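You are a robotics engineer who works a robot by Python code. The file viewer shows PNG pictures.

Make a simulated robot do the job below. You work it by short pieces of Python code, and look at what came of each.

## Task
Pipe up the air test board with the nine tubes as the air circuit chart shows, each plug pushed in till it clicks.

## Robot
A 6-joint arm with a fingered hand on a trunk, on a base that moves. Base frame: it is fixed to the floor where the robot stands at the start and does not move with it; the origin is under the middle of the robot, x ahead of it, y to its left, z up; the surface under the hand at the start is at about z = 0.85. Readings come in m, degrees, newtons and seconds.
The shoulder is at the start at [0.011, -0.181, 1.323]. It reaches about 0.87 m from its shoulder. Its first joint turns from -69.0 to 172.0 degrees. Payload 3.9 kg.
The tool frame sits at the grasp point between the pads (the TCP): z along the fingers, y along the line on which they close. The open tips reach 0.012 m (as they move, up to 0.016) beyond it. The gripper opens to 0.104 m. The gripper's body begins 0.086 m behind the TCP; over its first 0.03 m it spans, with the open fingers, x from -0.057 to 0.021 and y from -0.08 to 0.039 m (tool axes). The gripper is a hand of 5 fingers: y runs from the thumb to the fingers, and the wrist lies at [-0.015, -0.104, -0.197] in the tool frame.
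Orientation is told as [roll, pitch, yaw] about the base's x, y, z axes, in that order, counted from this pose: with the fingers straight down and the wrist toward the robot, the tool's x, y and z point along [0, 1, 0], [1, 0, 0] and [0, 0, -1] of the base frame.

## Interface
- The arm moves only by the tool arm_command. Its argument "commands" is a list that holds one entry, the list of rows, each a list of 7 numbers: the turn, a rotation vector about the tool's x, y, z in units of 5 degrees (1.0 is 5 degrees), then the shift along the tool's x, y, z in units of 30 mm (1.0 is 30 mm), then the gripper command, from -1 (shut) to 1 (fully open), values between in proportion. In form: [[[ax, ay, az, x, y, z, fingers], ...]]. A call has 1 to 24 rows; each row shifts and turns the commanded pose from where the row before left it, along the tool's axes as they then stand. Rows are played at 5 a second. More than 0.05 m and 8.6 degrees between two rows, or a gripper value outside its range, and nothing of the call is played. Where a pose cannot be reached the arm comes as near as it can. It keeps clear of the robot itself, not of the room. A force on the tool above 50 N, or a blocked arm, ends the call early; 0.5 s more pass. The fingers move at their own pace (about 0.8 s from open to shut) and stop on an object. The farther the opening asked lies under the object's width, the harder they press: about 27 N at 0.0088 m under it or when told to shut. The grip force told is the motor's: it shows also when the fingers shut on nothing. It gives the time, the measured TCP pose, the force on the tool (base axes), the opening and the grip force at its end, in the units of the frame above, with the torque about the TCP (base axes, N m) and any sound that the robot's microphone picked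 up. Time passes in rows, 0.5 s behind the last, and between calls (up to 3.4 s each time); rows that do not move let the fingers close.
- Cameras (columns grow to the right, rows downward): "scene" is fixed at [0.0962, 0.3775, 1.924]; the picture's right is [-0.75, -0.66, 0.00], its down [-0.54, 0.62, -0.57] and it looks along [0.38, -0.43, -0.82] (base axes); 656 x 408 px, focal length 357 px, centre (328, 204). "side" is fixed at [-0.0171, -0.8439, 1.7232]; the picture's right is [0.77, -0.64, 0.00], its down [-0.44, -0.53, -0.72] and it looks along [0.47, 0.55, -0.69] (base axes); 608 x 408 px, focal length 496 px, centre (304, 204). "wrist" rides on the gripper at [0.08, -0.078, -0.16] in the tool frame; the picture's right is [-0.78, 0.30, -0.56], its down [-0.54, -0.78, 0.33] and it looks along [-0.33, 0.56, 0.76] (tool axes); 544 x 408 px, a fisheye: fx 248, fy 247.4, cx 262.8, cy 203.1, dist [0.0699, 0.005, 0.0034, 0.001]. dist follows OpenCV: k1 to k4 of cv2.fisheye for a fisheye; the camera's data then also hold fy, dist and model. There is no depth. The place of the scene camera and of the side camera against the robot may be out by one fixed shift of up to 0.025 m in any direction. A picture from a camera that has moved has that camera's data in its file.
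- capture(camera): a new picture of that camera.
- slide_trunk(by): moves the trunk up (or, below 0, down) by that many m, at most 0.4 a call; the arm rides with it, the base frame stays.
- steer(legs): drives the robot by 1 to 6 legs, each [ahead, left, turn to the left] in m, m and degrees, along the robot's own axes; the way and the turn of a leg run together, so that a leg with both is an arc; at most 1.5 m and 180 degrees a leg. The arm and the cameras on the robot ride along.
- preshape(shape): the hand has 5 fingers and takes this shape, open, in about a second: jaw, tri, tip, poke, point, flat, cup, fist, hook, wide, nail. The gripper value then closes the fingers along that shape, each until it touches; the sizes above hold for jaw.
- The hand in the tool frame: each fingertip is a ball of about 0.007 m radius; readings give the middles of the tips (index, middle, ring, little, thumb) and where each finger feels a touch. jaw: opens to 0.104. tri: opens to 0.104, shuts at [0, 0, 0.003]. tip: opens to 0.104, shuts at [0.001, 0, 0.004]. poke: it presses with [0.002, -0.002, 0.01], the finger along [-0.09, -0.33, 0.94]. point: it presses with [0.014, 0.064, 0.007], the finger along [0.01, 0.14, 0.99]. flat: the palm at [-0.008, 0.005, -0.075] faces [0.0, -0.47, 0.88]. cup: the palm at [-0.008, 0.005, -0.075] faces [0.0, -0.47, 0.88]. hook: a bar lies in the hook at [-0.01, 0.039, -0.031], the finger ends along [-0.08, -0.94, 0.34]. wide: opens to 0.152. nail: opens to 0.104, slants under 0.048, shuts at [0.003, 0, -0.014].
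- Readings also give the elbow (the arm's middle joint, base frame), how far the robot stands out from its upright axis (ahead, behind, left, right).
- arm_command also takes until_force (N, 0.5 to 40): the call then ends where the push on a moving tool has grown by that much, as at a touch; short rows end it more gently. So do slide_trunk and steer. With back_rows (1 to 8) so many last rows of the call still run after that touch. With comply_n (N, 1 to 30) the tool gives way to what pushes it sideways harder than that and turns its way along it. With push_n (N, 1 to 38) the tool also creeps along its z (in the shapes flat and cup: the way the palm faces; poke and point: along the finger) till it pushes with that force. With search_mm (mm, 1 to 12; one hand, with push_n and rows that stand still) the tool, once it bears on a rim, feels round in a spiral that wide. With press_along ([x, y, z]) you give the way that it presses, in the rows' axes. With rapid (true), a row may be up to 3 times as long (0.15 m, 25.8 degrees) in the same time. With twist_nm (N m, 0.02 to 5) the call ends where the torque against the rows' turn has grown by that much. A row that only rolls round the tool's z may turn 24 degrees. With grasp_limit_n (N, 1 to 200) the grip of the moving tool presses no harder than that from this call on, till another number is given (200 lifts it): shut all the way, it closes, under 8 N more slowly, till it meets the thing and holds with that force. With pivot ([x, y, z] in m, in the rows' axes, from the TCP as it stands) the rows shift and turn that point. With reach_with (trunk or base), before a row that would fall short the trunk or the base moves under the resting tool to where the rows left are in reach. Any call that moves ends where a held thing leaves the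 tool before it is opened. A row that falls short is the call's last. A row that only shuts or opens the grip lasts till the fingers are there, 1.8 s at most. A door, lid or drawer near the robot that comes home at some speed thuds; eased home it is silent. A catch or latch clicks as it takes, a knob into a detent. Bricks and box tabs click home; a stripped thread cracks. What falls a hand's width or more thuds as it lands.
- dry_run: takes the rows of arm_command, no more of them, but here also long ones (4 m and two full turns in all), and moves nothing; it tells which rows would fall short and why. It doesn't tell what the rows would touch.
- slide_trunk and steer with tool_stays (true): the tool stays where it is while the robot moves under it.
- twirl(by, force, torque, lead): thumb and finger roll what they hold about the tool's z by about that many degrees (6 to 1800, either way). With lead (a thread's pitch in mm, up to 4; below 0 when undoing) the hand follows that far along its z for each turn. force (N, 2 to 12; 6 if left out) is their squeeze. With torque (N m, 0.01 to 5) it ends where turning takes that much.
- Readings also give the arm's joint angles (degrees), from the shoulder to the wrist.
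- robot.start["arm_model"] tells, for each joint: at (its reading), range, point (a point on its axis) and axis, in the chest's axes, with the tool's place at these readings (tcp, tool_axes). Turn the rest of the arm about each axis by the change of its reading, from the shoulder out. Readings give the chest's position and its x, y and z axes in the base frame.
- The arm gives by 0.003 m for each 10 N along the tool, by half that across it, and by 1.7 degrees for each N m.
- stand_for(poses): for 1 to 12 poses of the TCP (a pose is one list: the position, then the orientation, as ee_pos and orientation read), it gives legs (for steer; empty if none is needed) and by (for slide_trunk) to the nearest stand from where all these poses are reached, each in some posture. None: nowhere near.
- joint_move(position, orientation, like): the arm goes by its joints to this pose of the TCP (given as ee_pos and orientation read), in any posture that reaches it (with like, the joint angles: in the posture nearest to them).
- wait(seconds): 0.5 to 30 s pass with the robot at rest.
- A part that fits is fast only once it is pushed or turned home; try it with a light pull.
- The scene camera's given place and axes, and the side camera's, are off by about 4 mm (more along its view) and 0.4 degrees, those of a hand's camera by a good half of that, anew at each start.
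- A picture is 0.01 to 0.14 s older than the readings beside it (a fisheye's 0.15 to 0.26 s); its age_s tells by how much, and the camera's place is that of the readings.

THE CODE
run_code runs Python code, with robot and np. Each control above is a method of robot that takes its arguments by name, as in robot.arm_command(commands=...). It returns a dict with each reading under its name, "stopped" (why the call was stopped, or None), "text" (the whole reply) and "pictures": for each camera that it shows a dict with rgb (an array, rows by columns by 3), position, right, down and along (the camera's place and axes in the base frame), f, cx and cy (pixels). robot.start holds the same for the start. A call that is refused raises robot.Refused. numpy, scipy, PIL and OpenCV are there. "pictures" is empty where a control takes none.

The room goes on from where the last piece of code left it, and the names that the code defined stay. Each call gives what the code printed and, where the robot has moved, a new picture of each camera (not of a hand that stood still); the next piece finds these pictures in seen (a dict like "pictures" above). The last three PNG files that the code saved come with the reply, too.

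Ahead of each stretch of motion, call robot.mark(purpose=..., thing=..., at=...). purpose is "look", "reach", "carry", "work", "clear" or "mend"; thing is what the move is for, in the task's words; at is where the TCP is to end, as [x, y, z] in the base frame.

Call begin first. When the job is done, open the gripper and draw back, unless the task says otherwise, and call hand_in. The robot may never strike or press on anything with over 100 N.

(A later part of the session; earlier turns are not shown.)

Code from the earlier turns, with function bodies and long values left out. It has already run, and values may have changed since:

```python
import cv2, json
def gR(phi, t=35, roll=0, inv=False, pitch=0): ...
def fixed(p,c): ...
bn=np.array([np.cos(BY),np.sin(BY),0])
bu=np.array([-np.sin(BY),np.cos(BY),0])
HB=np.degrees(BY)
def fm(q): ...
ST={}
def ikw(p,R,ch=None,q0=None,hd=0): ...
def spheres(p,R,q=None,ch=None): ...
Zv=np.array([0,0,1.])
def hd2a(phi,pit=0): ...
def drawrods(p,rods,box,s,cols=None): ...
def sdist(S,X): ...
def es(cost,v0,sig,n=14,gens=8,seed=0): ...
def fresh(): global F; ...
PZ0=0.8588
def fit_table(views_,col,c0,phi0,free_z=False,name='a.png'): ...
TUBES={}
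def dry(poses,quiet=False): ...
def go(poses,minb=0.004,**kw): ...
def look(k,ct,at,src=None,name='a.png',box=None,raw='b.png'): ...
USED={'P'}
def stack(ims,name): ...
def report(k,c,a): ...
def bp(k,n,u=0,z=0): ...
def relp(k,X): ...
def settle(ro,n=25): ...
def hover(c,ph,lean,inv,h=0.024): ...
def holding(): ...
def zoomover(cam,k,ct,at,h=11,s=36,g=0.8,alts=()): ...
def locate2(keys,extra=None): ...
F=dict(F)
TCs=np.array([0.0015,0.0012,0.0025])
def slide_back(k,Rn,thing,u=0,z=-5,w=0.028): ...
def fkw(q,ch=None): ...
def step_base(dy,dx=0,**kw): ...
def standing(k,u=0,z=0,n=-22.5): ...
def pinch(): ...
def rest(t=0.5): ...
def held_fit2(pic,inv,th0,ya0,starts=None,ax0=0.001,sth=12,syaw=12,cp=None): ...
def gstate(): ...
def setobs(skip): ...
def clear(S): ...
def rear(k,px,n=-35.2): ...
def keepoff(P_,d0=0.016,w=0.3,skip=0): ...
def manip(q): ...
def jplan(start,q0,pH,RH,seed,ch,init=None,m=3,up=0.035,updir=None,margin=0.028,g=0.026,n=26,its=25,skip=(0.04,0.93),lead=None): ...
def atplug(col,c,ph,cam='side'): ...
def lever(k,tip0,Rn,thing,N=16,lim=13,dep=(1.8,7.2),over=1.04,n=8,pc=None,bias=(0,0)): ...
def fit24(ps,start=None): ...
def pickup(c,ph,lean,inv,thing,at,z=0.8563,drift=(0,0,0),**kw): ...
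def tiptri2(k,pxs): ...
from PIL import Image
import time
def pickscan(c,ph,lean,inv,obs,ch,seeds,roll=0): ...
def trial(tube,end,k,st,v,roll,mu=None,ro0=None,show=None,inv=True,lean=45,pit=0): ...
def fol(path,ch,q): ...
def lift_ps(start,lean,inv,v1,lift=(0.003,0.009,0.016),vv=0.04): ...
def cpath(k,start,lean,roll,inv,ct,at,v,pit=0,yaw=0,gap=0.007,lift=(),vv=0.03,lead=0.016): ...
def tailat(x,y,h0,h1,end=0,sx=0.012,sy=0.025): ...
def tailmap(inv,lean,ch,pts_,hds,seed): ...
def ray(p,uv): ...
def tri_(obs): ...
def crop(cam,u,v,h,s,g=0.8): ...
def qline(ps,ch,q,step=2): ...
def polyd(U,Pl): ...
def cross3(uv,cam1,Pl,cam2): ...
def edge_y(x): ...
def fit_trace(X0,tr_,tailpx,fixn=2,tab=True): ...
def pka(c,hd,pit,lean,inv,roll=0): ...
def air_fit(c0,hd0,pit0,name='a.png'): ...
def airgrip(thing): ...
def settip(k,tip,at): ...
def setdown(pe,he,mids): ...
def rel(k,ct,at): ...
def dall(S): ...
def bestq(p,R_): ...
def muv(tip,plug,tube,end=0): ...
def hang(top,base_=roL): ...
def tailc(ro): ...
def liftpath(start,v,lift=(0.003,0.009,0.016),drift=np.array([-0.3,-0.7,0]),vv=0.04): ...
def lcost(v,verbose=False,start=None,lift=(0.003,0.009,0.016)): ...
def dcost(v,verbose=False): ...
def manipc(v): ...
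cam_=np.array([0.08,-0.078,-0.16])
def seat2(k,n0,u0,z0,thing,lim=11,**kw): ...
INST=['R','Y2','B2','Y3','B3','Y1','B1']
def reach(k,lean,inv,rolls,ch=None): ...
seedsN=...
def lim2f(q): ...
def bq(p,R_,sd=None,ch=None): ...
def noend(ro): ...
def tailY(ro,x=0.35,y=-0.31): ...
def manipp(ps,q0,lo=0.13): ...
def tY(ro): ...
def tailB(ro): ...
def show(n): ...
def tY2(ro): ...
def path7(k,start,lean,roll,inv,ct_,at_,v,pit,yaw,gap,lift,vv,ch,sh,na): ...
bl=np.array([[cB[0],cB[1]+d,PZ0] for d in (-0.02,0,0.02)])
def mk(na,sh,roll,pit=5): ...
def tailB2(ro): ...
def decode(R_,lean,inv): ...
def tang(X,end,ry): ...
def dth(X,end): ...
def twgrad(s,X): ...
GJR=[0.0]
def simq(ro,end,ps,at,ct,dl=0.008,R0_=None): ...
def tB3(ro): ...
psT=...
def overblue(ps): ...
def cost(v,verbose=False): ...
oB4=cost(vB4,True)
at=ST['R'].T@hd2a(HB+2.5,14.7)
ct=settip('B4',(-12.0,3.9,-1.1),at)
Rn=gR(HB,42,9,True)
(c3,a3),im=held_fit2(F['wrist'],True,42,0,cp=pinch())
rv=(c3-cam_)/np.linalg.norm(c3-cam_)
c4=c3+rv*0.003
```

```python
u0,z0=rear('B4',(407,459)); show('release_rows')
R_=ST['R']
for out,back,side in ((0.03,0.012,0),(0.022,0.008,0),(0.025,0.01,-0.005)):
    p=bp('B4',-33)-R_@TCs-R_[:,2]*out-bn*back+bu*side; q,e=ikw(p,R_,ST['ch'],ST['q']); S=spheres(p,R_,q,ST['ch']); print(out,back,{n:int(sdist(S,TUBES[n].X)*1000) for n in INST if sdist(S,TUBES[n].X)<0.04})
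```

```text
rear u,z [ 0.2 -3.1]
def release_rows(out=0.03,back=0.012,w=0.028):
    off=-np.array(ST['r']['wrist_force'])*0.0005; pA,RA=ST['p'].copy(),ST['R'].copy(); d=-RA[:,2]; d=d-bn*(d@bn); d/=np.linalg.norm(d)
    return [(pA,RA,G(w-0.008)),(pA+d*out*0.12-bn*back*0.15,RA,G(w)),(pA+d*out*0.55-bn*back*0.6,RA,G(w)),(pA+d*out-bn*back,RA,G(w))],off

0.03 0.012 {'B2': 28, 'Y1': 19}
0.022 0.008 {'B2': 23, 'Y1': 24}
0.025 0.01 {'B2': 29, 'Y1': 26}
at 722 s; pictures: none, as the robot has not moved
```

```python
ok=seat2('B4',-35,u0,z0,'yellow plug in valve 4 B',out=0.024,back=0.010); print(ok,sorted(USED))
```

```text
rows 3 ikerr 0.0000 limit margin 36 maxdq 3 board 0.032 table 0.080 min j4 61 min|j6| 79 end [44, 37, 61, 83, -79, -113]
t 723.0 p [0.6264, -0.5239, 0.9284] o [-42.2, -8.9, 86.6] F [0.3, -0.6, 0.5] w 0.0107 0.1 q [43, 37, 62, 82, -79, -112] | joints allow a turn about the tool's z of: [260.0, -70.0] / stops so far: 1, the hardest at 84 N
   off goal mm [-0.4 -0.9  0.6] deg [-0.  0.  0.]
tips [0.0013, 0.013, 0.0038] [0.0004, -0.011, 0.0029] pinch [-42.2   0.2  -5.1] touch None
t 723.8 w 4.6 g 10.6 tips 17.5 [1.2 9.8 3.5] [ 0.3 -7.7  3. ] [[-0.0011, 0.005, 0.0031], -, -, -, [-0.0014, -0.0015, 0.0032]]
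rows 8 ikerr 0.0000 limit margin 35 maxdq 1 board 0.016 table 0.082 min j4 54 min|j6| 79 end [49, 35, 54, 80, -80, -116]
t 725.8 p [0.6364, -0.5249, 0.9304] o [-41.7, -9.0, 86.8] F [-15.8, 1.7, -1.1] w 0.0045 11.0 q [48, 35, 56, 80, -80, -115] | touch: [[0.0007, 0.0056, 0.0037], -, -, -, [-0.0001, -0.0019, 0.0028]] / joints allow a turn about the tool's z of: [270.0, -60.0] / heard: snap / stops so far: 1, the hardest at 84 N
   off goal mm [-6.6 -0.5 -1.3] deg [0.1 0.5 0.3]
[0.0027, 0.0083, 0.0037] [0.0007, -0.0071, 0.0028] pinch [-33.2  -1.4  -3.1]
t 726.6 p [0.6355, -0.5243, 0.9309] o [-42.2, -8.8, 86.5] F [1.9, -1.8, -1.7] w 0.0045 10.7 q [45, 36, 60, 81, -79, -113] | touch: [[-0.0005, 0.0057, 0.0038], -, -, -, [-0.0015, -0.0023, 0.0031]] / joints allow a turn about the tool's z of: [260.0, -70.0] / stops so far: 1, the hardest at 84 N
   off goal mm [11.7 -0.4  0.8] deg [-0.2 -0.5 -0.4]
pull N 2.0 [-33.8  -0.8  -2.4]
t 727.9 p [0.6207, -0.5286, 0.9532] o [-42.3, -8.9, 86.5] F [-0.5, 0.3, -0.1] w 0.0281 0.0 q [42, 39, 67, 84, -80, -108] | joints allow a turn about the tool's z of: [260.0, -70.0] / stops so far: 1, the hardest at 84 N
   off goal mm [-4.6 -1.2 -1.4] deg [ 0.1 -0.1 -0. ]
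True ['A1', 'A2', 'A3', 'B1', 'B2', 'B3', 'B4', 'FD', 'FU', 'LI', 'LO', 'P', 'RI', 'RO', 'S']
at 728 s; pictures: scene, wrist, side
```

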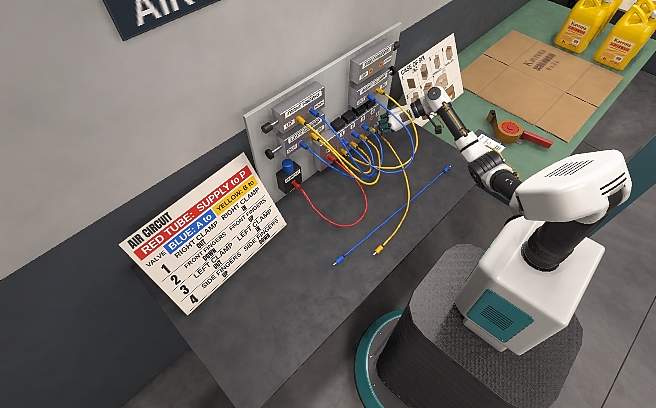

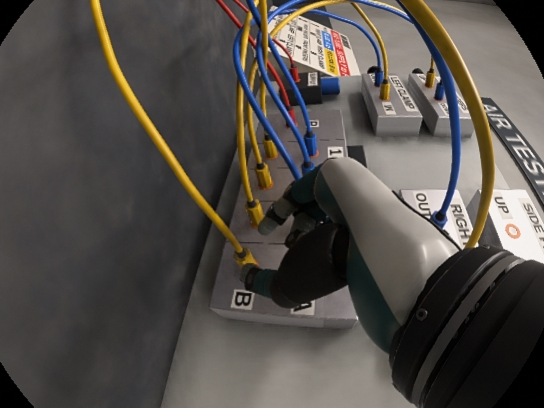

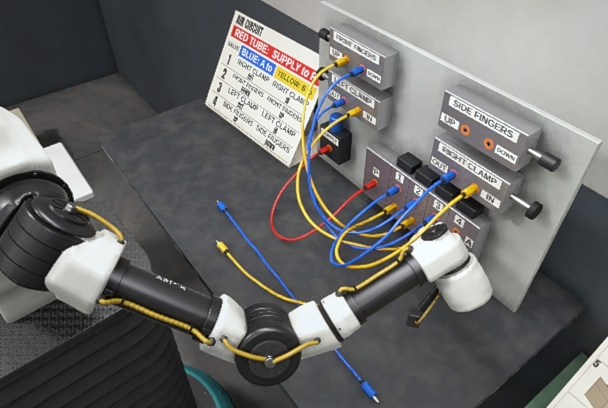

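```python
fresh(); sc_,sd_=fixed(F['scene'],'scene'),fixed(F['side'],'side'); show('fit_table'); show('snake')
cT,phT=fit_table([sd_,sc_],'y',(0.345,-0.158),92,name='b.png'); print(cT,phT)
ro=oB4[1].copy(); ro.hold(1,bp('B4',-13.9),bn); setobs('Y4'); settle(ro,10)
ro.hold(0,np.r_[cT[:2],PZ0],hd2a(phT)); settle(ro,25); ro.fix.pop(0); ro.fix.pop(1); TUBES['Y4']=ro
Image.fromarray(np.hstack([drawrods(sc_,[ro.X,TUBES['B4'].X],(320,110,470,280),5),drawrods(sd_,[ro.X,TUBES['B4'].X],(200,190,480,402),4)[:850].copy() if False else cv2.resize(drawrods(sd_,[ro.X,TUBES['B4'].X],(200,190,480,402),4),(1122,850))])).save('a.png')
```

```text
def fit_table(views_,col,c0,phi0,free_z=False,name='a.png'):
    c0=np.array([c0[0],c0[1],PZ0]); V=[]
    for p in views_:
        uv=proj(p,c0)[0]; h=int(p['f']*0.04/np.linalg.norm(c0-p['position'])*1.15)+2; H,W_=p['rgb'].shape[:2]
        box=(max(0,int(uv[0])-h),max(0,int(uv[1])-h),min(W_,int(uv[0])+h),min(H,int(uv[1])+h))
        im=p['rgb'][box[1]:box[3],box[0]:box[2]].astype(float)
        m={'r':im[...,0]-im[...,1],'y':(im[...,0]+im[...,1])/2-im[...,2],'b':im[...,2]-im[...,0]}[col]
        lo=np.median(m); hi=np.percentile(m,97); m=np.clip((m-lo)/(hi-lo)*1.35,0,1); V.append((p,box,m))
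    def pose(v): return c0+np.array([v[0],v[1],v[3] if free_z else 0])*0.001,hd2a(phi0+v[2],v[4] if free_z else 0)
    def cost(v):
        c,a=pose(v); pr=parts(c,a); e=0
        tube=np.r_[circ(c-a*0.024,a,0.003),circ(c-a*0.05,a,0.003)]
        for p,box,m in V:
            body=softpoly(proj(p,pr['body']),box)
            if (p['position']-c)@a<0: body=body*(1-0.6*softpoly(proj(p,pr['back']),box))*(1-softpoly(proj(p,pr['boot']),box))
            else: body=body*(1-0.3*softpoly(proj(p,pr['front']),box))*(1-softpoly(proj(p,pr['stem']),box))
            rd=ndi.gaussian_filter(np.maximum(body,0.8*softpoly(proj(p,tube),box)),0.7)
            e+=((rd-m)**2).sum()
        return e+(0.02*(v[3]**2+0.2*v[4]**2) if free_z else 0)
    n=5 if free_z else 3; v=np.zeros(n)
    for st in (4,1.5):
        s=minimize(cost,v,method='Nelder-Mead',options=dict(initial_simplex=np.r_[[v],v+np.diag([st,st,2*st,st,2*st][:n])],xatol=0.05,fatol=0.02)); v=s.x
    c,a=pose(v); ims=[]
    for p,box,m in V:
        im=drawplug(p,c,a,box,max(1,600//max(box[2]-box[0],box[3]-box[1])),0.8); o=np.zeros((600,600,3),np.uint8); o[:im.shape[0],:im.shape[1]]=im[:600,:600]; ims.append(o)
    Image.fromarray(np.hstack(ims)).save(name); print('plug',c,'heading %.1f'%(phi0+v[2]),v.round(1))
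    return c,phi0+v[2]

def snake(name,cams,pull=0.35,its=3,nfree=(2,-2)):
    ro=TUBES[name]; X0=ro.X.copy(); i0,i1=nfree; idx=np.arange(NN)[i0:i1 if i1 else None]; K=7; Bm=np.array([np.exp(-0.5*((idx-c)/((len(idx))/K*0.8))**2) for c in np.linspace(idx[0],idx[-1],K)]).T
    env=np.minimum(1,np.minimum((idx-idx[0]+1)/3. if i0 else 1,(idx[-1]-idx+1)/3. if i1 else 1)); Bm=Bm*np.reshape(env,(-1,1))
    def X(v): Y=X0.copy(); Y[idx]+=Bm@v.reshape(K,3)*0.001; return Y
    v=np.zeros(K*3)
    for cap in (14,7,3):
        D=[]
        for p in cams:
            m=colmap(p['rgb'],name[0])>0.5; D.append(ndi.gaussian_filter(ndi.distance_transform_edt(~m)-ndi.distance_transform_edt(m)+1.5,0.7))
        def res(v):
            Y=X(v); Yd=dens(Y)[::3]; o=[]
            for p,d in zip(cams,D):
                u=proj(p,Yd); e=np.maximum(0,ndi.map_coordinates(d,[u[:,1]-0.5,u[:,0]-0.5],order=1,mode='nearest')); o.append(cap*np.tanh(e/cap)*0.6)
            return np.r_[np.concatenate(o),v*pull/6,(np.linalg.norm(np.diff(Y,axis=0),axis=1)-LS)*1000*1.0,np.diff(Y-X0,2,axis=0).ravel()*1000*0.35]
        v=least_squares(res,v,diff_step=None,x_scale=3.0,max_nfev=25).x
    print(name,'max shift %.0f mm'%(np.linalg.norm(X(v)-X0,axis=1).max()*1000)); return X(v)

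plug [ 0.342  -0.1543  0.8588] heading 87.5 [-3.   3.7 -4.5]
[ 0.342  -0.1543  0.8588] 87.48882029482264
at 728 s; pictures: b.png, a.png
```

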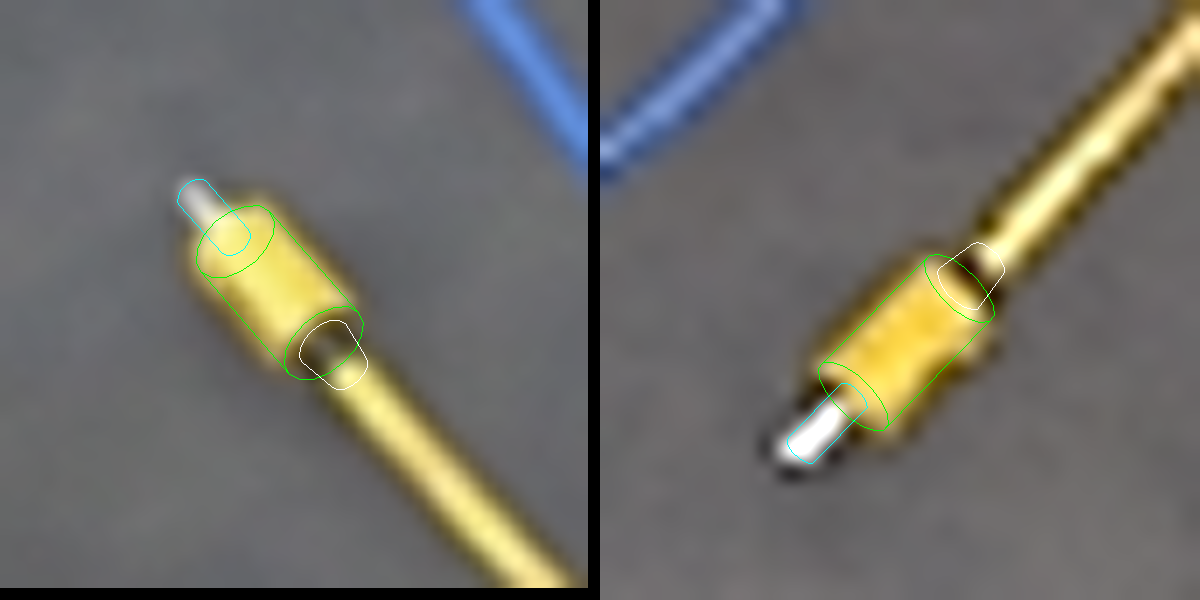

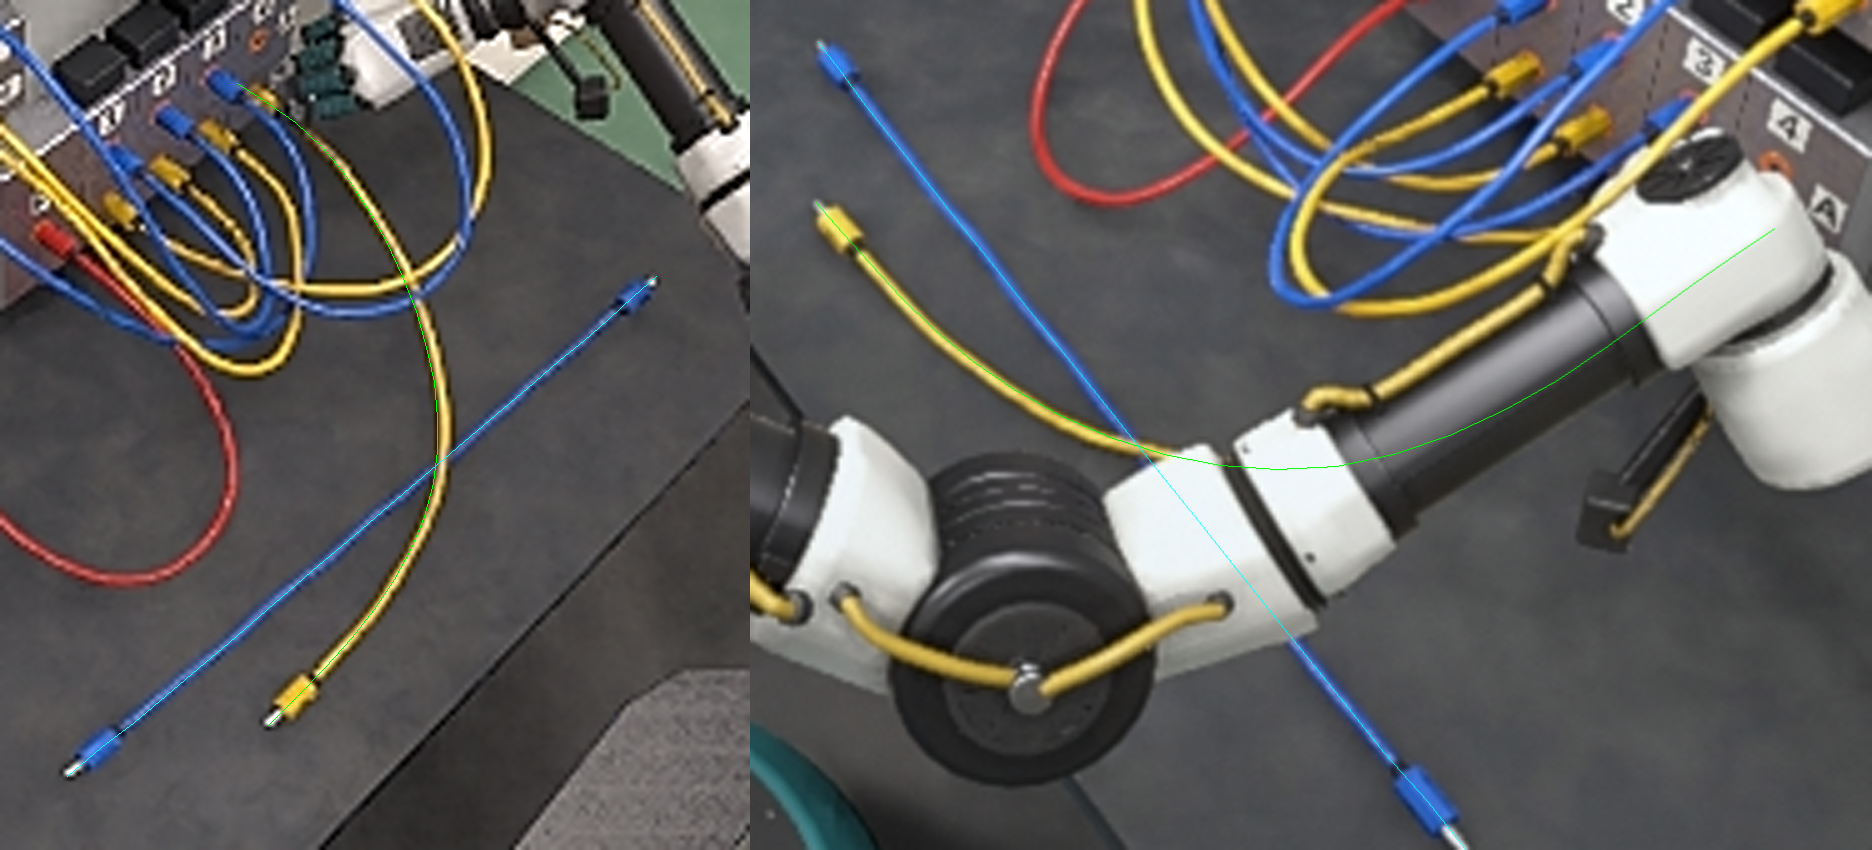

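```python
DY=0.10; ch1=ST['ch']+[0,DY,0]; pH,RH=hover(cT,phT,34,False,h=0.032); qH=bq(pH,RH,seedsN,ch1); print(fm(qH))
pH0=pH-[0,DY,0]
psT=fit24(jplan((ST['p'],ST['R']),ST['q'],pH0,RH,qH,ST['ch'],m=3,init=[0.54,-0.59,0.96, 0.39,-0.55,0.95, 0.335,-0.40,0.93],updir=np.array([-0.1,-0.9,0.4]),up=0.04,margin=0.025,lead=-bn*0.015-bu*0.018+Zv*0.003))
print(len(psT),dry(psT,True))
for d in np.linspace(0,DY,5):
    c2=ST['ch']+[0,d,0]; p,R_=fkw(qH,c2); S=spheres(p,R_,qH,c2); print(p.round(3),np.round(clear(S),3),{n:int(sdist(S,t.X)*1000) for n,t in TUBES.items() if sdist(S,t.X)<0.06})
print(ST['r']['text'][-700:])
```

```text
--
Traceback (most recent call last):
  File "code535", line 3, in <module>
    psT=fit24(jplan((ST['p'],ST['R']),ST['q'],pH0,RH,qH,ST['ch'],m=3,init=[0.54,-0.59,0.96, 0.39,-0.55,0.95, 0.335,-0.40,0.93],updir=np.array([-0.1,-0.9,0.4]),up=0.04,margin=0.025,lead=-bn*0.015-bu*0.018+Zv*0.003))
              ~~~~~^^^^^^^^^^^^^^^^^^^^^^^^^^^^^^^^^^^^^^^^^^^^^^^^^^^^^^^^^^^^^^^^^^^^^^^^^^^^^^^^^^^^^^^^^^^^^^^^^^^^^^^^^^^^^^^^^^^^^^^^^^^^^^^^^^^^^^^^^^^^^^^^^^^^^^^^^^^^^^^^^^^^^^^^^^^^^^^^^^^^^^^^^^^^^^^^^^
  File "code314", line 14, in jplan
    qa=ikw(start[0],start[1],ch,q0)[0]; qe,e=ikw(pH,RH,ch,seed); qu,e2=ikw(pH+(Zv if updir is None else updir)*up,RH,ch,qe); assert max(e,e2)<2e-3,(e,e2)
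                                                                                                                                    ^^^^^^^^^^^^^^
AssertionError: (np.float64(0.0006885405276745477), np.float64(0.01327769204947497))
at 728 s; pictures: none, as the robot has not moved
```

```python
for DX,DY in ((-0.03,0.10),(-0.04,0.10),(-0.05,0.10),(-0.04,0.11)):
    ch1=ST['ch']+[DX,DY,0]; o=[]
    for h in (0,0.032,0.06):
        pH,RH=hover(cT,phT,34,False,h=h); q=bq(pH,RH,seedsN,ch1); o.append('--' if q is None else '%s m%.2f'%(fm(q),manip(q)))
    print(DX,DY,' | '.join(o))
DX,DY=-0.04,0.105; ch1=ST['ch']+[DX,DY,0]; pH,RH=hover(cT,phT,34,False,h=0.032); qH=bq(pH,RH,seedsN,ch1); pH0=pH-[DX,DY,0]
psT=fit24(jplan((ST['p'],ST['R']),ST['q'],pH0,RH,qH,ST['ch'],m=3,init=[0.54,-0.59,0.96, 0.39,-0.55,0.95, 0.355,-0.40,0.92],updir=np.array([0.0,-0.95,0.3]),up=0.03,margin=0.025,lead=-bn*0.015-bu*0.018+Zv*0.003))
print(len(psT),dry(psT,True))
for s in np.linspace(0,1,5):
    c2=ST['ch']+np.array([DX,DY,0])*s; p,R_=fkw(qH,c2); S=spheres(p,R_,qH,c2); print(p.round(3),np.round(clear(S),3),{n:int(sdist(S,t.X)*1000) for n,t in TUBES.items() if sdist(S,t.X)<0.06})
```

```text
-0.03 0.1 [-12, 8, 135, 30, -77, 24] m0.24 | [-9, 9, 139, 30, -82, 28] m0.21 | [-7, 10, 143, 31, -87, 31] m0.18
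-0.04 0.1 [-10, 8, 134, 30, -77, 24] m0.25 | [-7, 9, 138, 30, -82, 27] m0.22 | [-5, 10, 141, 31, -87, 31] m0.19
-0.05 0.1 [-8, 7, 132, 30, -78, 23] m0.26 | [-6, 8, 136, 30, -83, 27] m0.23 | [-3, 9, 139, 31, -88, 30] m0.20
-0.04 0.11 [-11, 12, 134, 32, -75, 26] m0.25 | [-8, 13, 138, 33, -80, 30] m0.22 | [-6, 15, 141, 34, -84, 34] m0.19
cost 5.43 len 0.50 min manip 0.143
rows 18 err 0.0000 margin 6 maxdq 13 board 0.054 table 0.024 plugs 0.042 j2 11 j4 69 end [-8, 11, 138, 32, -81, 29] {}
0 [ 0.599 -0.541  0.95 ] [39, 42, 69, 86, -80, -104] {'Y4': 27, 'Y1': 28}
2 [ 0.556 -0.544  0.933] [32, 46, 79, 83, -81, -84] {'Y4': 24, 'Y1': 27}
4 [ 0.513 -0.541  0.915] [25, 49, 88, 80, -80, -65] {'Y4': 24, 'Y1': 24}
6 [ 0.463 -0.53   0.896] [15, 53, 99, 76, -78, -44] {'Y4': 27, 'Y1': 25}
8 [ 0.403 -0.494  0.877] [2, 57, 113, 70, -77, -20] {'B1': 28, 'Y4': 28, 'Y1': 25}
10 [ 0.361 -0.422  0.88 ] [-6, 52, 130, 56, -81, 6] {'B1': 24, 'Y4': 24, 'Y1': 29}
12 [ 0.362 -0.366  0.884] [-8, 42, 135, 48, -80, 19] {'B1': 27, 'Y4': 30, 'Y1': 39}
14 [ 0.371 -0.32   0.89 ] [-9, 32, 137, 42, -77, 28] {'B1': 35}
16 [ 0.381 -0.279  0.895] [-9, 18, 138, 35, -78, 31] {}
17 [ 0.382 -0.262  0.893] [-8, 11, 138, 32, -81, 29] {}
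18 True
[ 0.382 -0.262  0.893] [0.237 0.044] {'Y2': 57, 'B4': 38, 'Y4': 44}
[ 0.372 -0.235  0.893] [0.235 0.044] {'B4': 38, 'Y4': 43}
[ 0.362 -0.209  0.893] [0.244 0.044] {'B4': 40, 'Y4': 40}
[ 0.352 -0.183  0.893] [0.253 0.044] {'B4': 44, 'Y4': 37}
[ 0.342 -0.157  0.893] [0.262 0.044] {'B4': 50, 'Y4': 35}
at 728 s; pictures: scene, wrist, side
```

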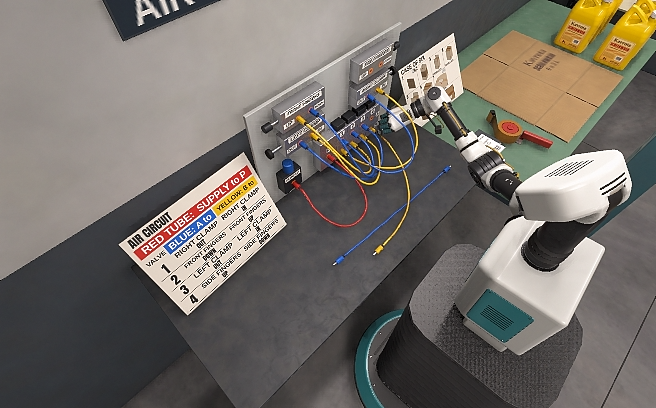

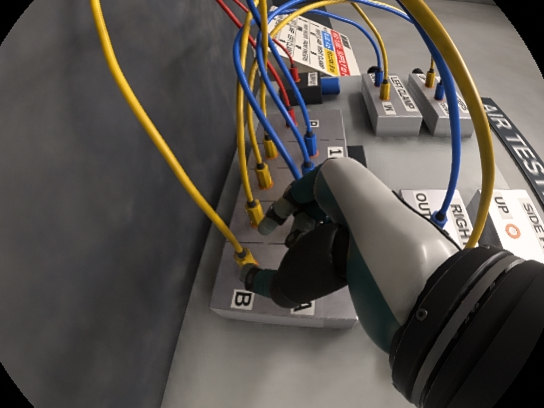

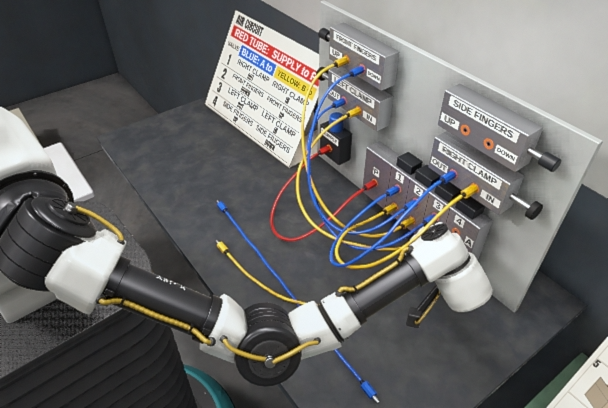

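```python
robot.mark(purpose='reach',thing='yellow tube plug for SIDE FINGERS DOWN',at=pH.tolist())
r=go(psT)
if r and not r['stopped']:
    d=pH-ST['p']; r=step_base(float(d[1]),float(d[0])); print(r['stopped'],ST['p'],ST['ch'],ST['hd'])
    cW,phW,X=atplug('y',cT,phT,'scene'); print(cW,phW,X,cT,phT)
```

```text
rows 18 ikerr 0.0000 limit margin 6 maxdq 13 board 0.054 table 0.024 min j4 69 min|j6| 77 end [-8, 11, 138, 32, -81, 29]
t 732.6 p [0.3809, -0.2587, 0.8948] o [34.2, 0.3, -2.7] F [-0.7, 0.2, 0.2] w 0.028 0.0 q [-7, 9, 138, 30, -83, 28] | joints allow a turn about the tool's z of: [10.0, -130.0] / stops so far: 1, the hardest at 84 N
   off goal mm [-1.   3.   1.4] deg [ 0.2  0.3 -0.2]
t 734.5 p [0.3436, -0.1558, 0.8946] o [34.2, 0.0, -2.9] F [0.6, -0.2, 0.7] w 0.028 0.2 q [-7, 9, 138, 30, -83, 28] | stops so far: 1, the hardest at 84 N
base [-0.038, -0.0146, -0.6] [-0.058, -0.0157, 1.2314]
None [ 0.3436 -0.1558  0.8946] [-0.058  -0.0157  1.2314] -0.6
plug [ 0.3467 -0.1492  0.8588] heading 104.1 [ 4.7  5.1 16.6]
refined [ 0.3431 -0.1519  0.8588] heading 87.6 [ -3.6  -2.7 -16.5  19.9  -0.4   0. ] cost 0.21
tri [ 0.3414 -0.1523  0.8631] [0.1, 0.4]
[ 0.3431 -0.1519  0.8588] 87.56553750231609 [ 0.3414 -0.1523  0.8631] [ 0.342  -0.1543  0.8588] 87.48882029482264
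at 735 s; pictures: scene, wrist, side, b.png, a.png
```

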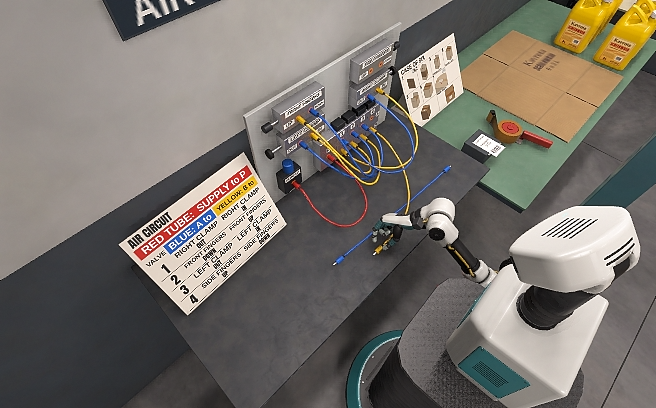

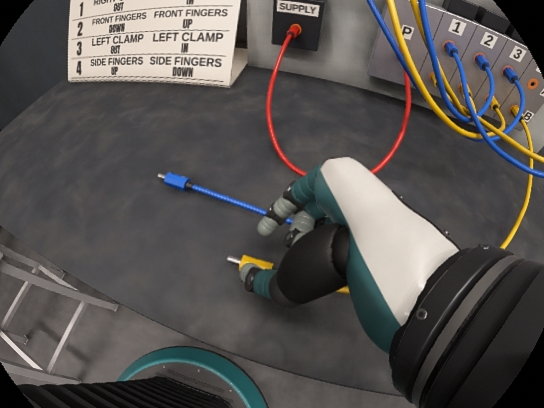

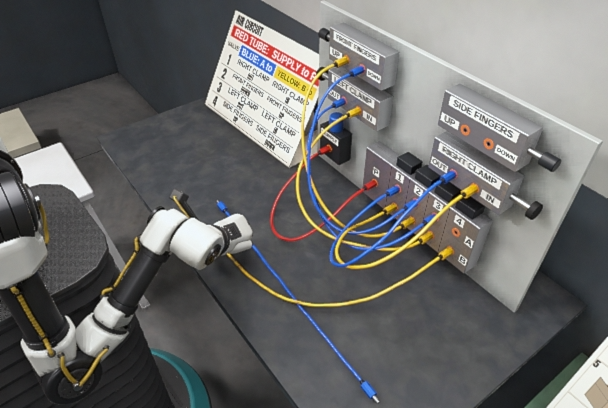

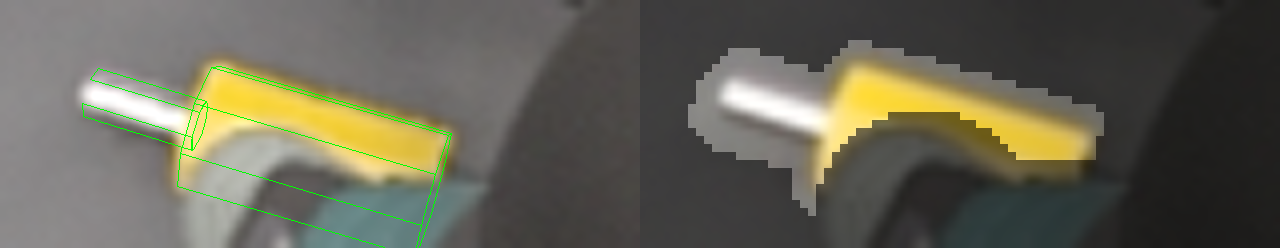

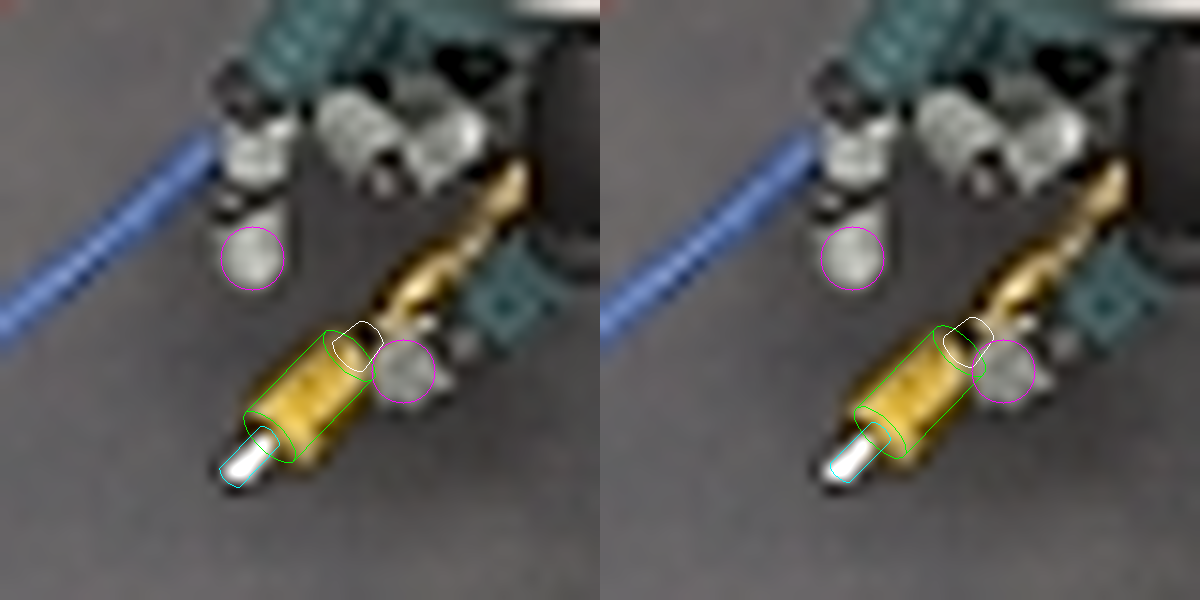

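```python
c3=np.array([0.3424,-0.1530,PZ0])
ok=pickup(c3,87.5,34,False,'yellow tube plug for SIDE FINGERS DOWN',bp('SD',-35),z=0.8563,drift=(0,-0.15,0)); print(ok)
rest(); fresh(); (ct,at),im=held_fit2(F['wrist'],False,30,0,cp=pinch()); stack([im],'b.png'); print(ct*1000,at,np.degrees(np.arcsin(at[2])))
```

```text
rows 7 ikerr 0.0000 limit margin 7 maxdq 2 board 0.247 table 0.010 min j4 133 min|j6| 76 end [-10, 9, 133, 31, -76, 24]
t 737.5 p [0.3405, -0.1574, 0.8607] o [34.0, -0.3, -2.4] F [-0.5, -1.3, 4.3] w 0.0159 2.5 q [-10, 8, 134, 31, -77, 24] | mean force: [-0.34, -0.11, 4.04] / touch: [[-0.0001, 0.0076, 0.0045], -, -, -, [-0.0006, -0.0093, 0.0057]] / joints allow a turn about the tool's z of: [10.0, -120.0] / stops so far: 1, the hardest at 84 N
   off goal mm [-1.3 -1.1  1.8] deg [-0.  -0.3  0.1]
tips [0.0007, 0.0122, 0.003] [0.002, -0.0131, 0.002]
t 737.5 w 15.9 g 2.5 tips 25.3 [ 0.7 12.2  3. ] [  2.  -13.1   2. ] [[-0.0001, 0.0076, 0.0045], -, -, -, [-0.0006, -0.0093, 0.0057]]
t 738.9 p [0.3409, -0.1595, 0.877] o [33.8, -0.2, -2.5] F [-0.6, -0.6, 0.5] w 0.0173 4.4 q [-9, 10, 136, 31, -79, 26] | touch: [[0.0002, 0.0087, 0.0044], -, -, -, [-0.0001, -0.0082, 0.004]] / joints allow a turn about the tool's z of: [10.0, -120.0] / stops so far: 1, the hardest at 84 N
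   off goal mm [ 0.4 -0.1  0.3] deg [-0.2  0.1 -0.1]
t 738.9 w 17.3 g 4.4 tips 25.3 [ 0.7 12.2  3. ] [  0.7 -13.1   1.2] [[0.0002, 0.0087, 0.0044], -, -, -, [-0.0001, -0.0082, 0.004]]
True
held [ 3.2  0.6  3.1 32.1 -1.6 17.9] cost 0.222 [(1.0, 33.1, -1.5), (1.0, 31.7, -1.8), (1.01, 31.6, -1.6), (1.24, 34.6, -1.8)]
[3.184  0.621  3.1067] [ 0.8464 -0.0279  0.5319] 32.13259127763044
at 739 s; pictures: scene, wrist, side, b.png
```

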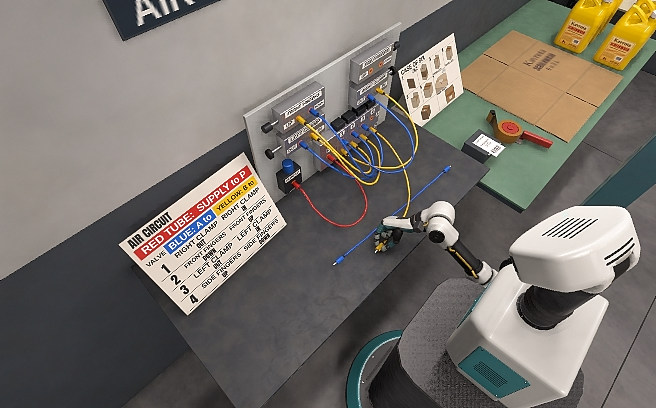

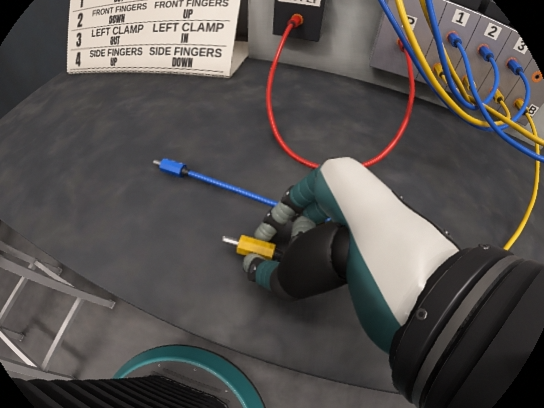

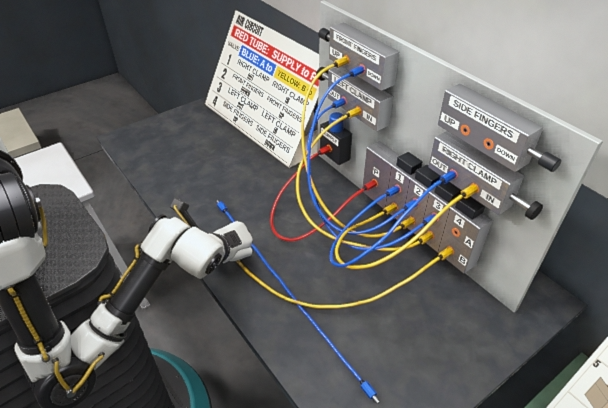

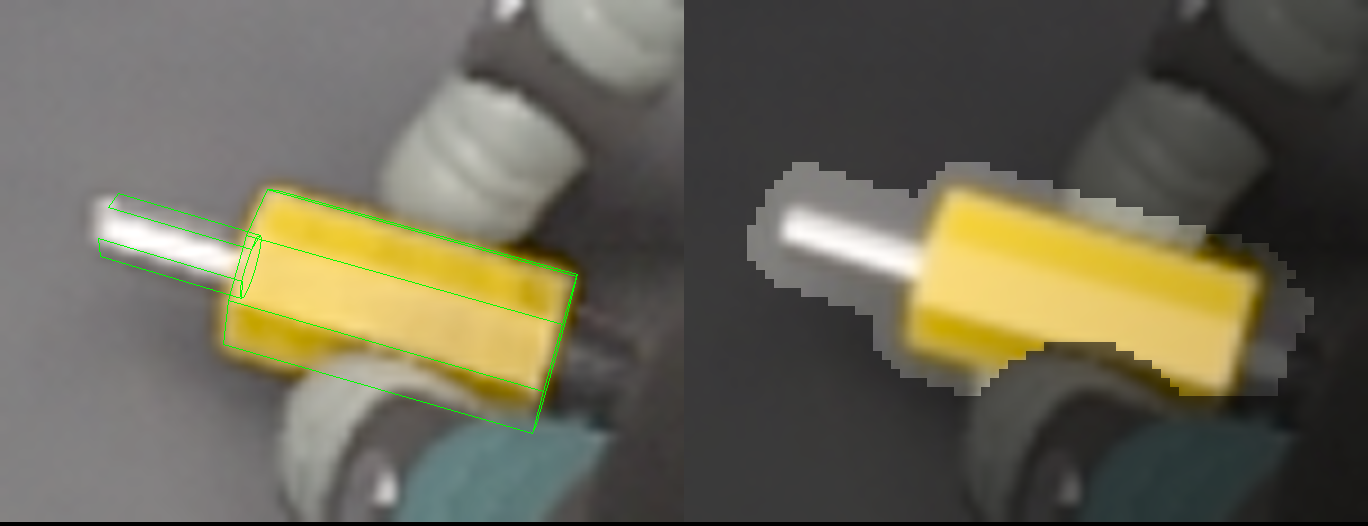

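```python
LN=31; RSD=95; PSD=4; st0=(ST['p'].copy(),ST['R'].copy()); q0_=ST['q'].copy(); chA=ST['ch'].copy(); SH=np.array([-0.022,-0.168,chA[2]])-chA; print(SH)
print([l for l in ST['r']['text'].split('\n') if 'stands out' in l or 'ahead' in l])
GJR[0]=0.6
cost=lambda v,verbose=False: cc7('Y4',0,'SD',st0,LN,False,chA,v,RSD,sh=SH,na=2,pit=PSD,q0=q0_,gap=0.013,cap=(15,42),lift=(),extra=keepoff(bl,0.03),tw=0.03,verbose=verbose)
v0=[0.341,-0.18,0.91,88,26,32, 0.345,-0.291,1.081,52,87,34, 0.496,-0.52,1.16,10,95,23]
t_=time.time(); print(cost(v0)); best=es(cost,v0,[0.012,0.015,0.015,6,8,6]*3,n=12,gens=11); print(best[0],best[1].round(3).tolist(),time.time()-t_)
vSD=best[1].copy(); oSD=cost(vSD,True)
```

```text
[ 0.0362 -0.1511  0.    ]
['stands out: [0.421, 0.316, 0.284, 0.309]']
7.058147129444296
5.259974593251591 [0.321, -0.17, 0.921, 85.81, 19.104, 38.021, 0.356, -0.32, 1.105, 47.374, 87.584, 40.925, 0.51, -0.522, 1.148, 11.166, 102.631, 21.052] 128.97318053245544
 keepoff [159, 158, 156, 153, 151, 150, 150, 151, 151, 151, 146, 141, 139, 137, 124, 111, 98, 85, 71, 58, 58, 62, 70, 79, 89, 103, 118, 135, 150, 160, 165]
cost 5.26 len 0.70 pen 0.00 hook 0.00 (up 0.000 hard 0.00) hand 0.00
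 pivot [9, 7, 6, 6, 7, 8, 9, 8, 5, 1, -1, -3, -5, -6, -2, 1, 4, 5, 7, 8, 7, 6, 4, 3, 1, 0, -1, -1, -1, -1, -1] 
 other [-3, -3, -4, -4, -4, -5, -7, -10, -15, -20, -21, -23, -24, -24, -23, -22, -21, -21, -20, -19, -19, -19, -20, -20, -21, -21, -22, -23, -25, -25, -25] far end [ 0.657 -0.524  0.93  -3.668]
 twist [-1, 2, 4, 6, 8, 9, 9, 7, 5, 2, 0, -2, -4, -5, -11, -18, -27, -35, -45, -55, -59, -66, -73, -79, -84, -89, -94, -97, -99, -100, -100]
 hand-tube [95, 97, 101, 101, 92, 85, 80, 79, 79, 74, 71, 72, 73, 74, 65, 54, 48, 36, 32, 29, 27, 25, 27, 25, 26, 29, 35, 44, 52, 57, 58] 
 plug-tube [122, 126, 130, 135, 141, 149, 145, 138, 134, 136, 143, 154, 164, 169, 155, 139, 123, 109, 98, 91, 85, 78, 72, 69, 69, 67, 69, 75, 81, 86, 87] 
 tip [275, 281, 288, 296, 303, 311, 314, 312, 309, 303, 298, 295, 294, 294, 297, 281, 266, 252, 240, 230, 215, 190, 165, 141, 118, 97, 83, 64, 40, 22, 10] 
 own tube [24, 23, 22, 22, 22, 22, 22, 21, 19, 17, 16, 14, 14, 13, 15, 16, 18, 19, 20, 20, 20, 19, 19, 18, 18, 17, 17, 17, 16, 16, 17] []
rows 14 err 0.0000 margin 9 maxdq 14 board 0.210 table 0.029 plugs 0.179 j2 16 j4 87 end [21, 63, 87, 141, -96, 70] {}
rows 11 err 0.0000 margin 14 maxdq 10 board 0.039 table 0.179 plugs 0.057 j2 40 j4 68 end [64, 40, 68, 82, -101, 133] {}
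0 [ 0.41 -0.48  1.11] [22, 62, 86, 140, -95, 74] e0.000 m0.24
3 [ 0.47 -0.5   1.14] [29, 61, 83, 133, -88, 95] e0.000 m0.23
6 [ 0.55 -0.53  1.17] [42, 55, 81, 112, -87, 121] e0.000 m0.24
9 [ 0.62 -0.53  1.2 ] [61, 42, 72, 86, -99, 134] e0.000 m0.24
(14, 20)
at 739 s; pictures: a.png
```

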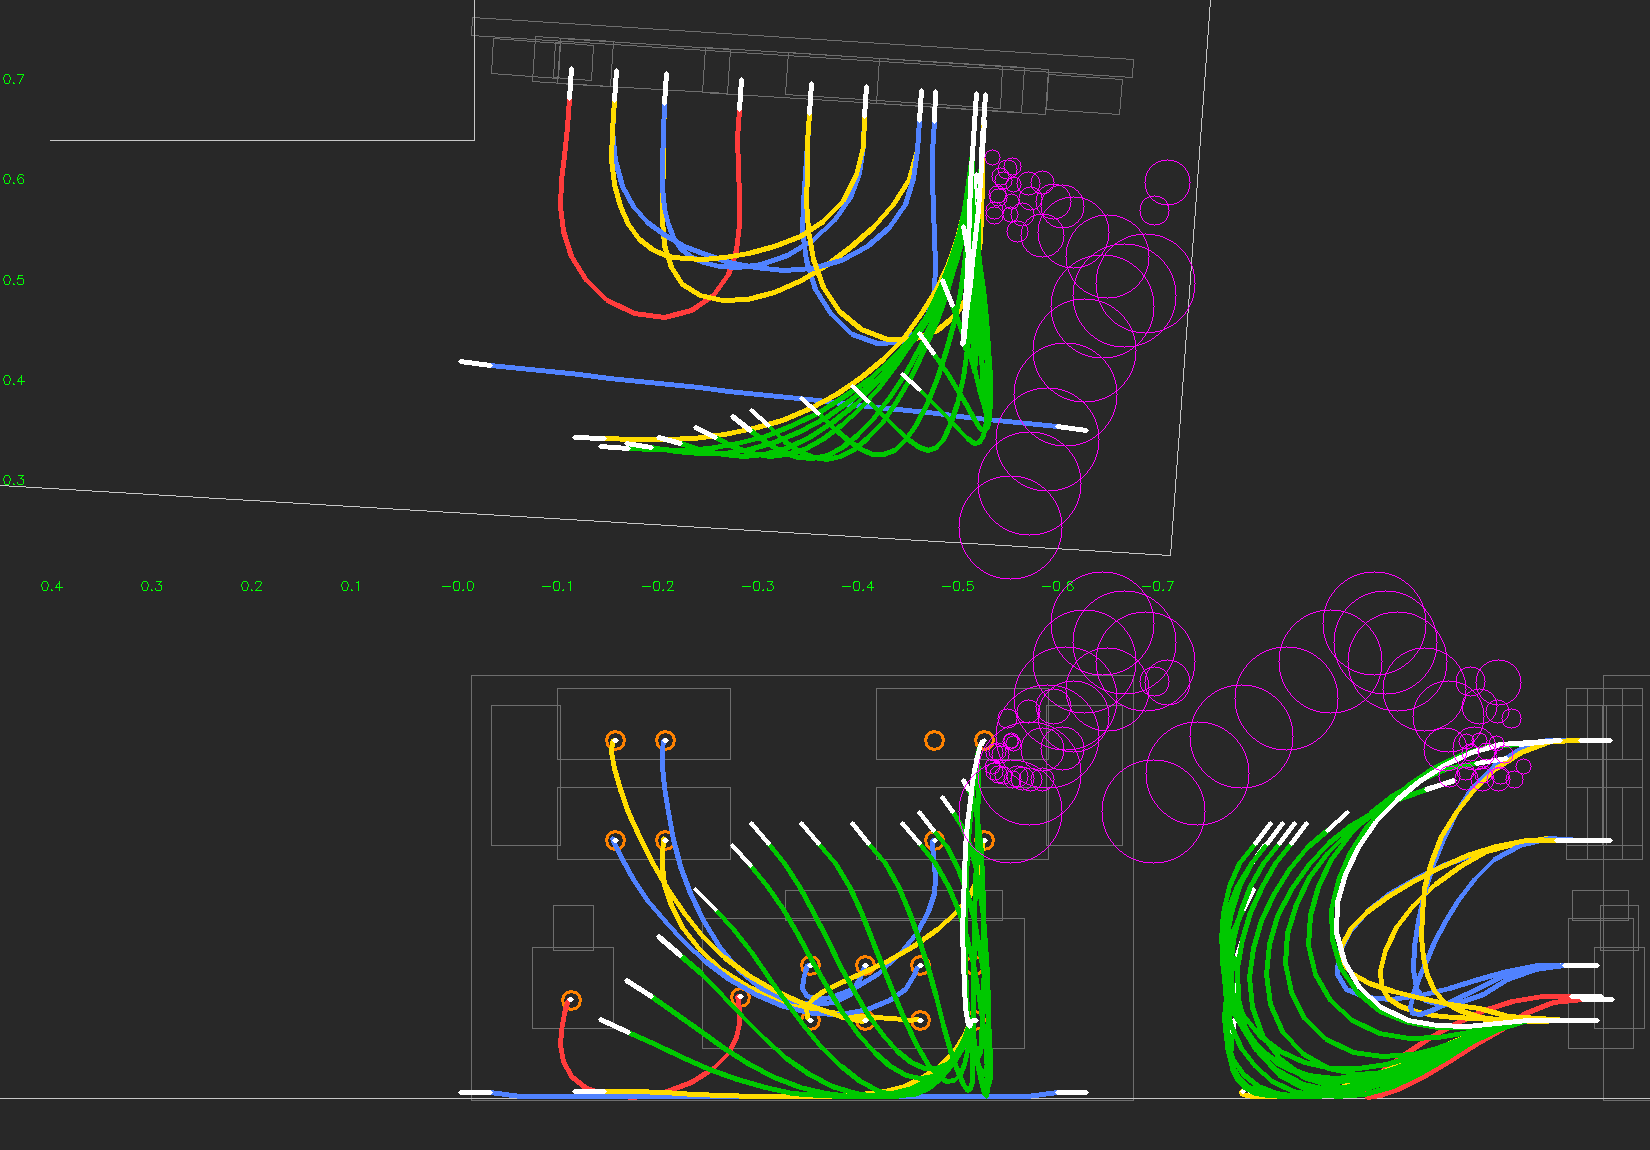

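```python
psA=oSD[0][:14]; pf=oSD[0][-1][0]
robot.mark(purpose='carry',thing='yellow tube plug to SIDE FINGERS DOWN',at=pf.tolist())
r=go(psA,grasp_limit_n=16); gstate()
if r and not r['stopped'] and holding():
    d=np.array([-0.022,-0.168])-ST['ch'][:2]; r=step_base(float(d[1]),float(d[0])); print(r['stopped'],ST['p'],ST['ch'],ST['hd']); gstate()
    fresh(); (ct,at),im=held_fit2(F['wrist'],False,31,0,cp=pinch()); stack([im],'b.png'); print(ct*1000,at,np.degrees(np.arcsin(at[2])))
```

```text
rows 14 ikerr 0.0000 limit margin 9 maxdq 14 board 0.210 table 0.029 min j4 87 min|j6| 53 end [21, 63, 87, 141, -96, 70]
t 743.2 p [0.3573, -0.3223, 1.1031] o [118.7, 49.2, 44.2] F [0.6, -0.2, -0.9] w 0.0093 7.6 q [21, 62, 88, 141, -96, 71] | touch: [[-0.0002, 0.0068, 0.0053], -, -, -, [-0.0006, -0.0057, 0.0054]] / joints allow a turn about the tool's z of: [20.0, -40.0] / stops so far: 1, the hardest at 84 N
   off goal mm [ 1.6 -2.4 -2.1] deg [0.1 0.4 0.1]
t 743.2 w 9.3 g 7.6 tips 23.3 [ 1.1 11.6  3.5] [  0.9 -11.7   3.3] [[-0.0002, 0.0068, 0.0053], -, -, -, [-0.0006, -0.0057, 0.0054]]
t 745.3 p [0.3985, -0.4666, 1.1032] o [118.6, 49.1, 45.1] F [-0.1, 0.1, -0.5] w 0.0082 6.9 q [21, 62, 88, 141, -96, 70] | touch: [[0.0006, 0.0058, 0.0043], -, -, -, [0.0016, -0.0051, 0.0048]] / stops so far: 1, the hardest at 84 N
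base [-0.0, -0.1611, 0.1] [-0.0208, -0.1675, 1.232]
None [ 0.3985 -0.4666  1.1032] [-0.0208 -0.1675  1.232 ] 0.1
t 745.3 w 8.2 g 6.9 tips 21.8 [ 0.7 10.9  3.9] [  2.2 -10.9   2.6] [[0.0006, 0.0058, 0.0043], -, -, -, [0.0016, -0.0051, 0.0048]]
held [ 2.3 -0.7  6.2 37.9 -0.1 27.5] cost 0.345 [(1.0, 44.5, 2.5), (1.0, 32.5, -2.5), (1.01, 36.8, -0.5), (1.58, 32.0, -6.6)]
[ 2.2845 -0.748   6.1657] [ 0.7887 -0.0024  0.6147] 37.93195175097423
at 746 s; pictures: scene, wrist, side, b.png
```

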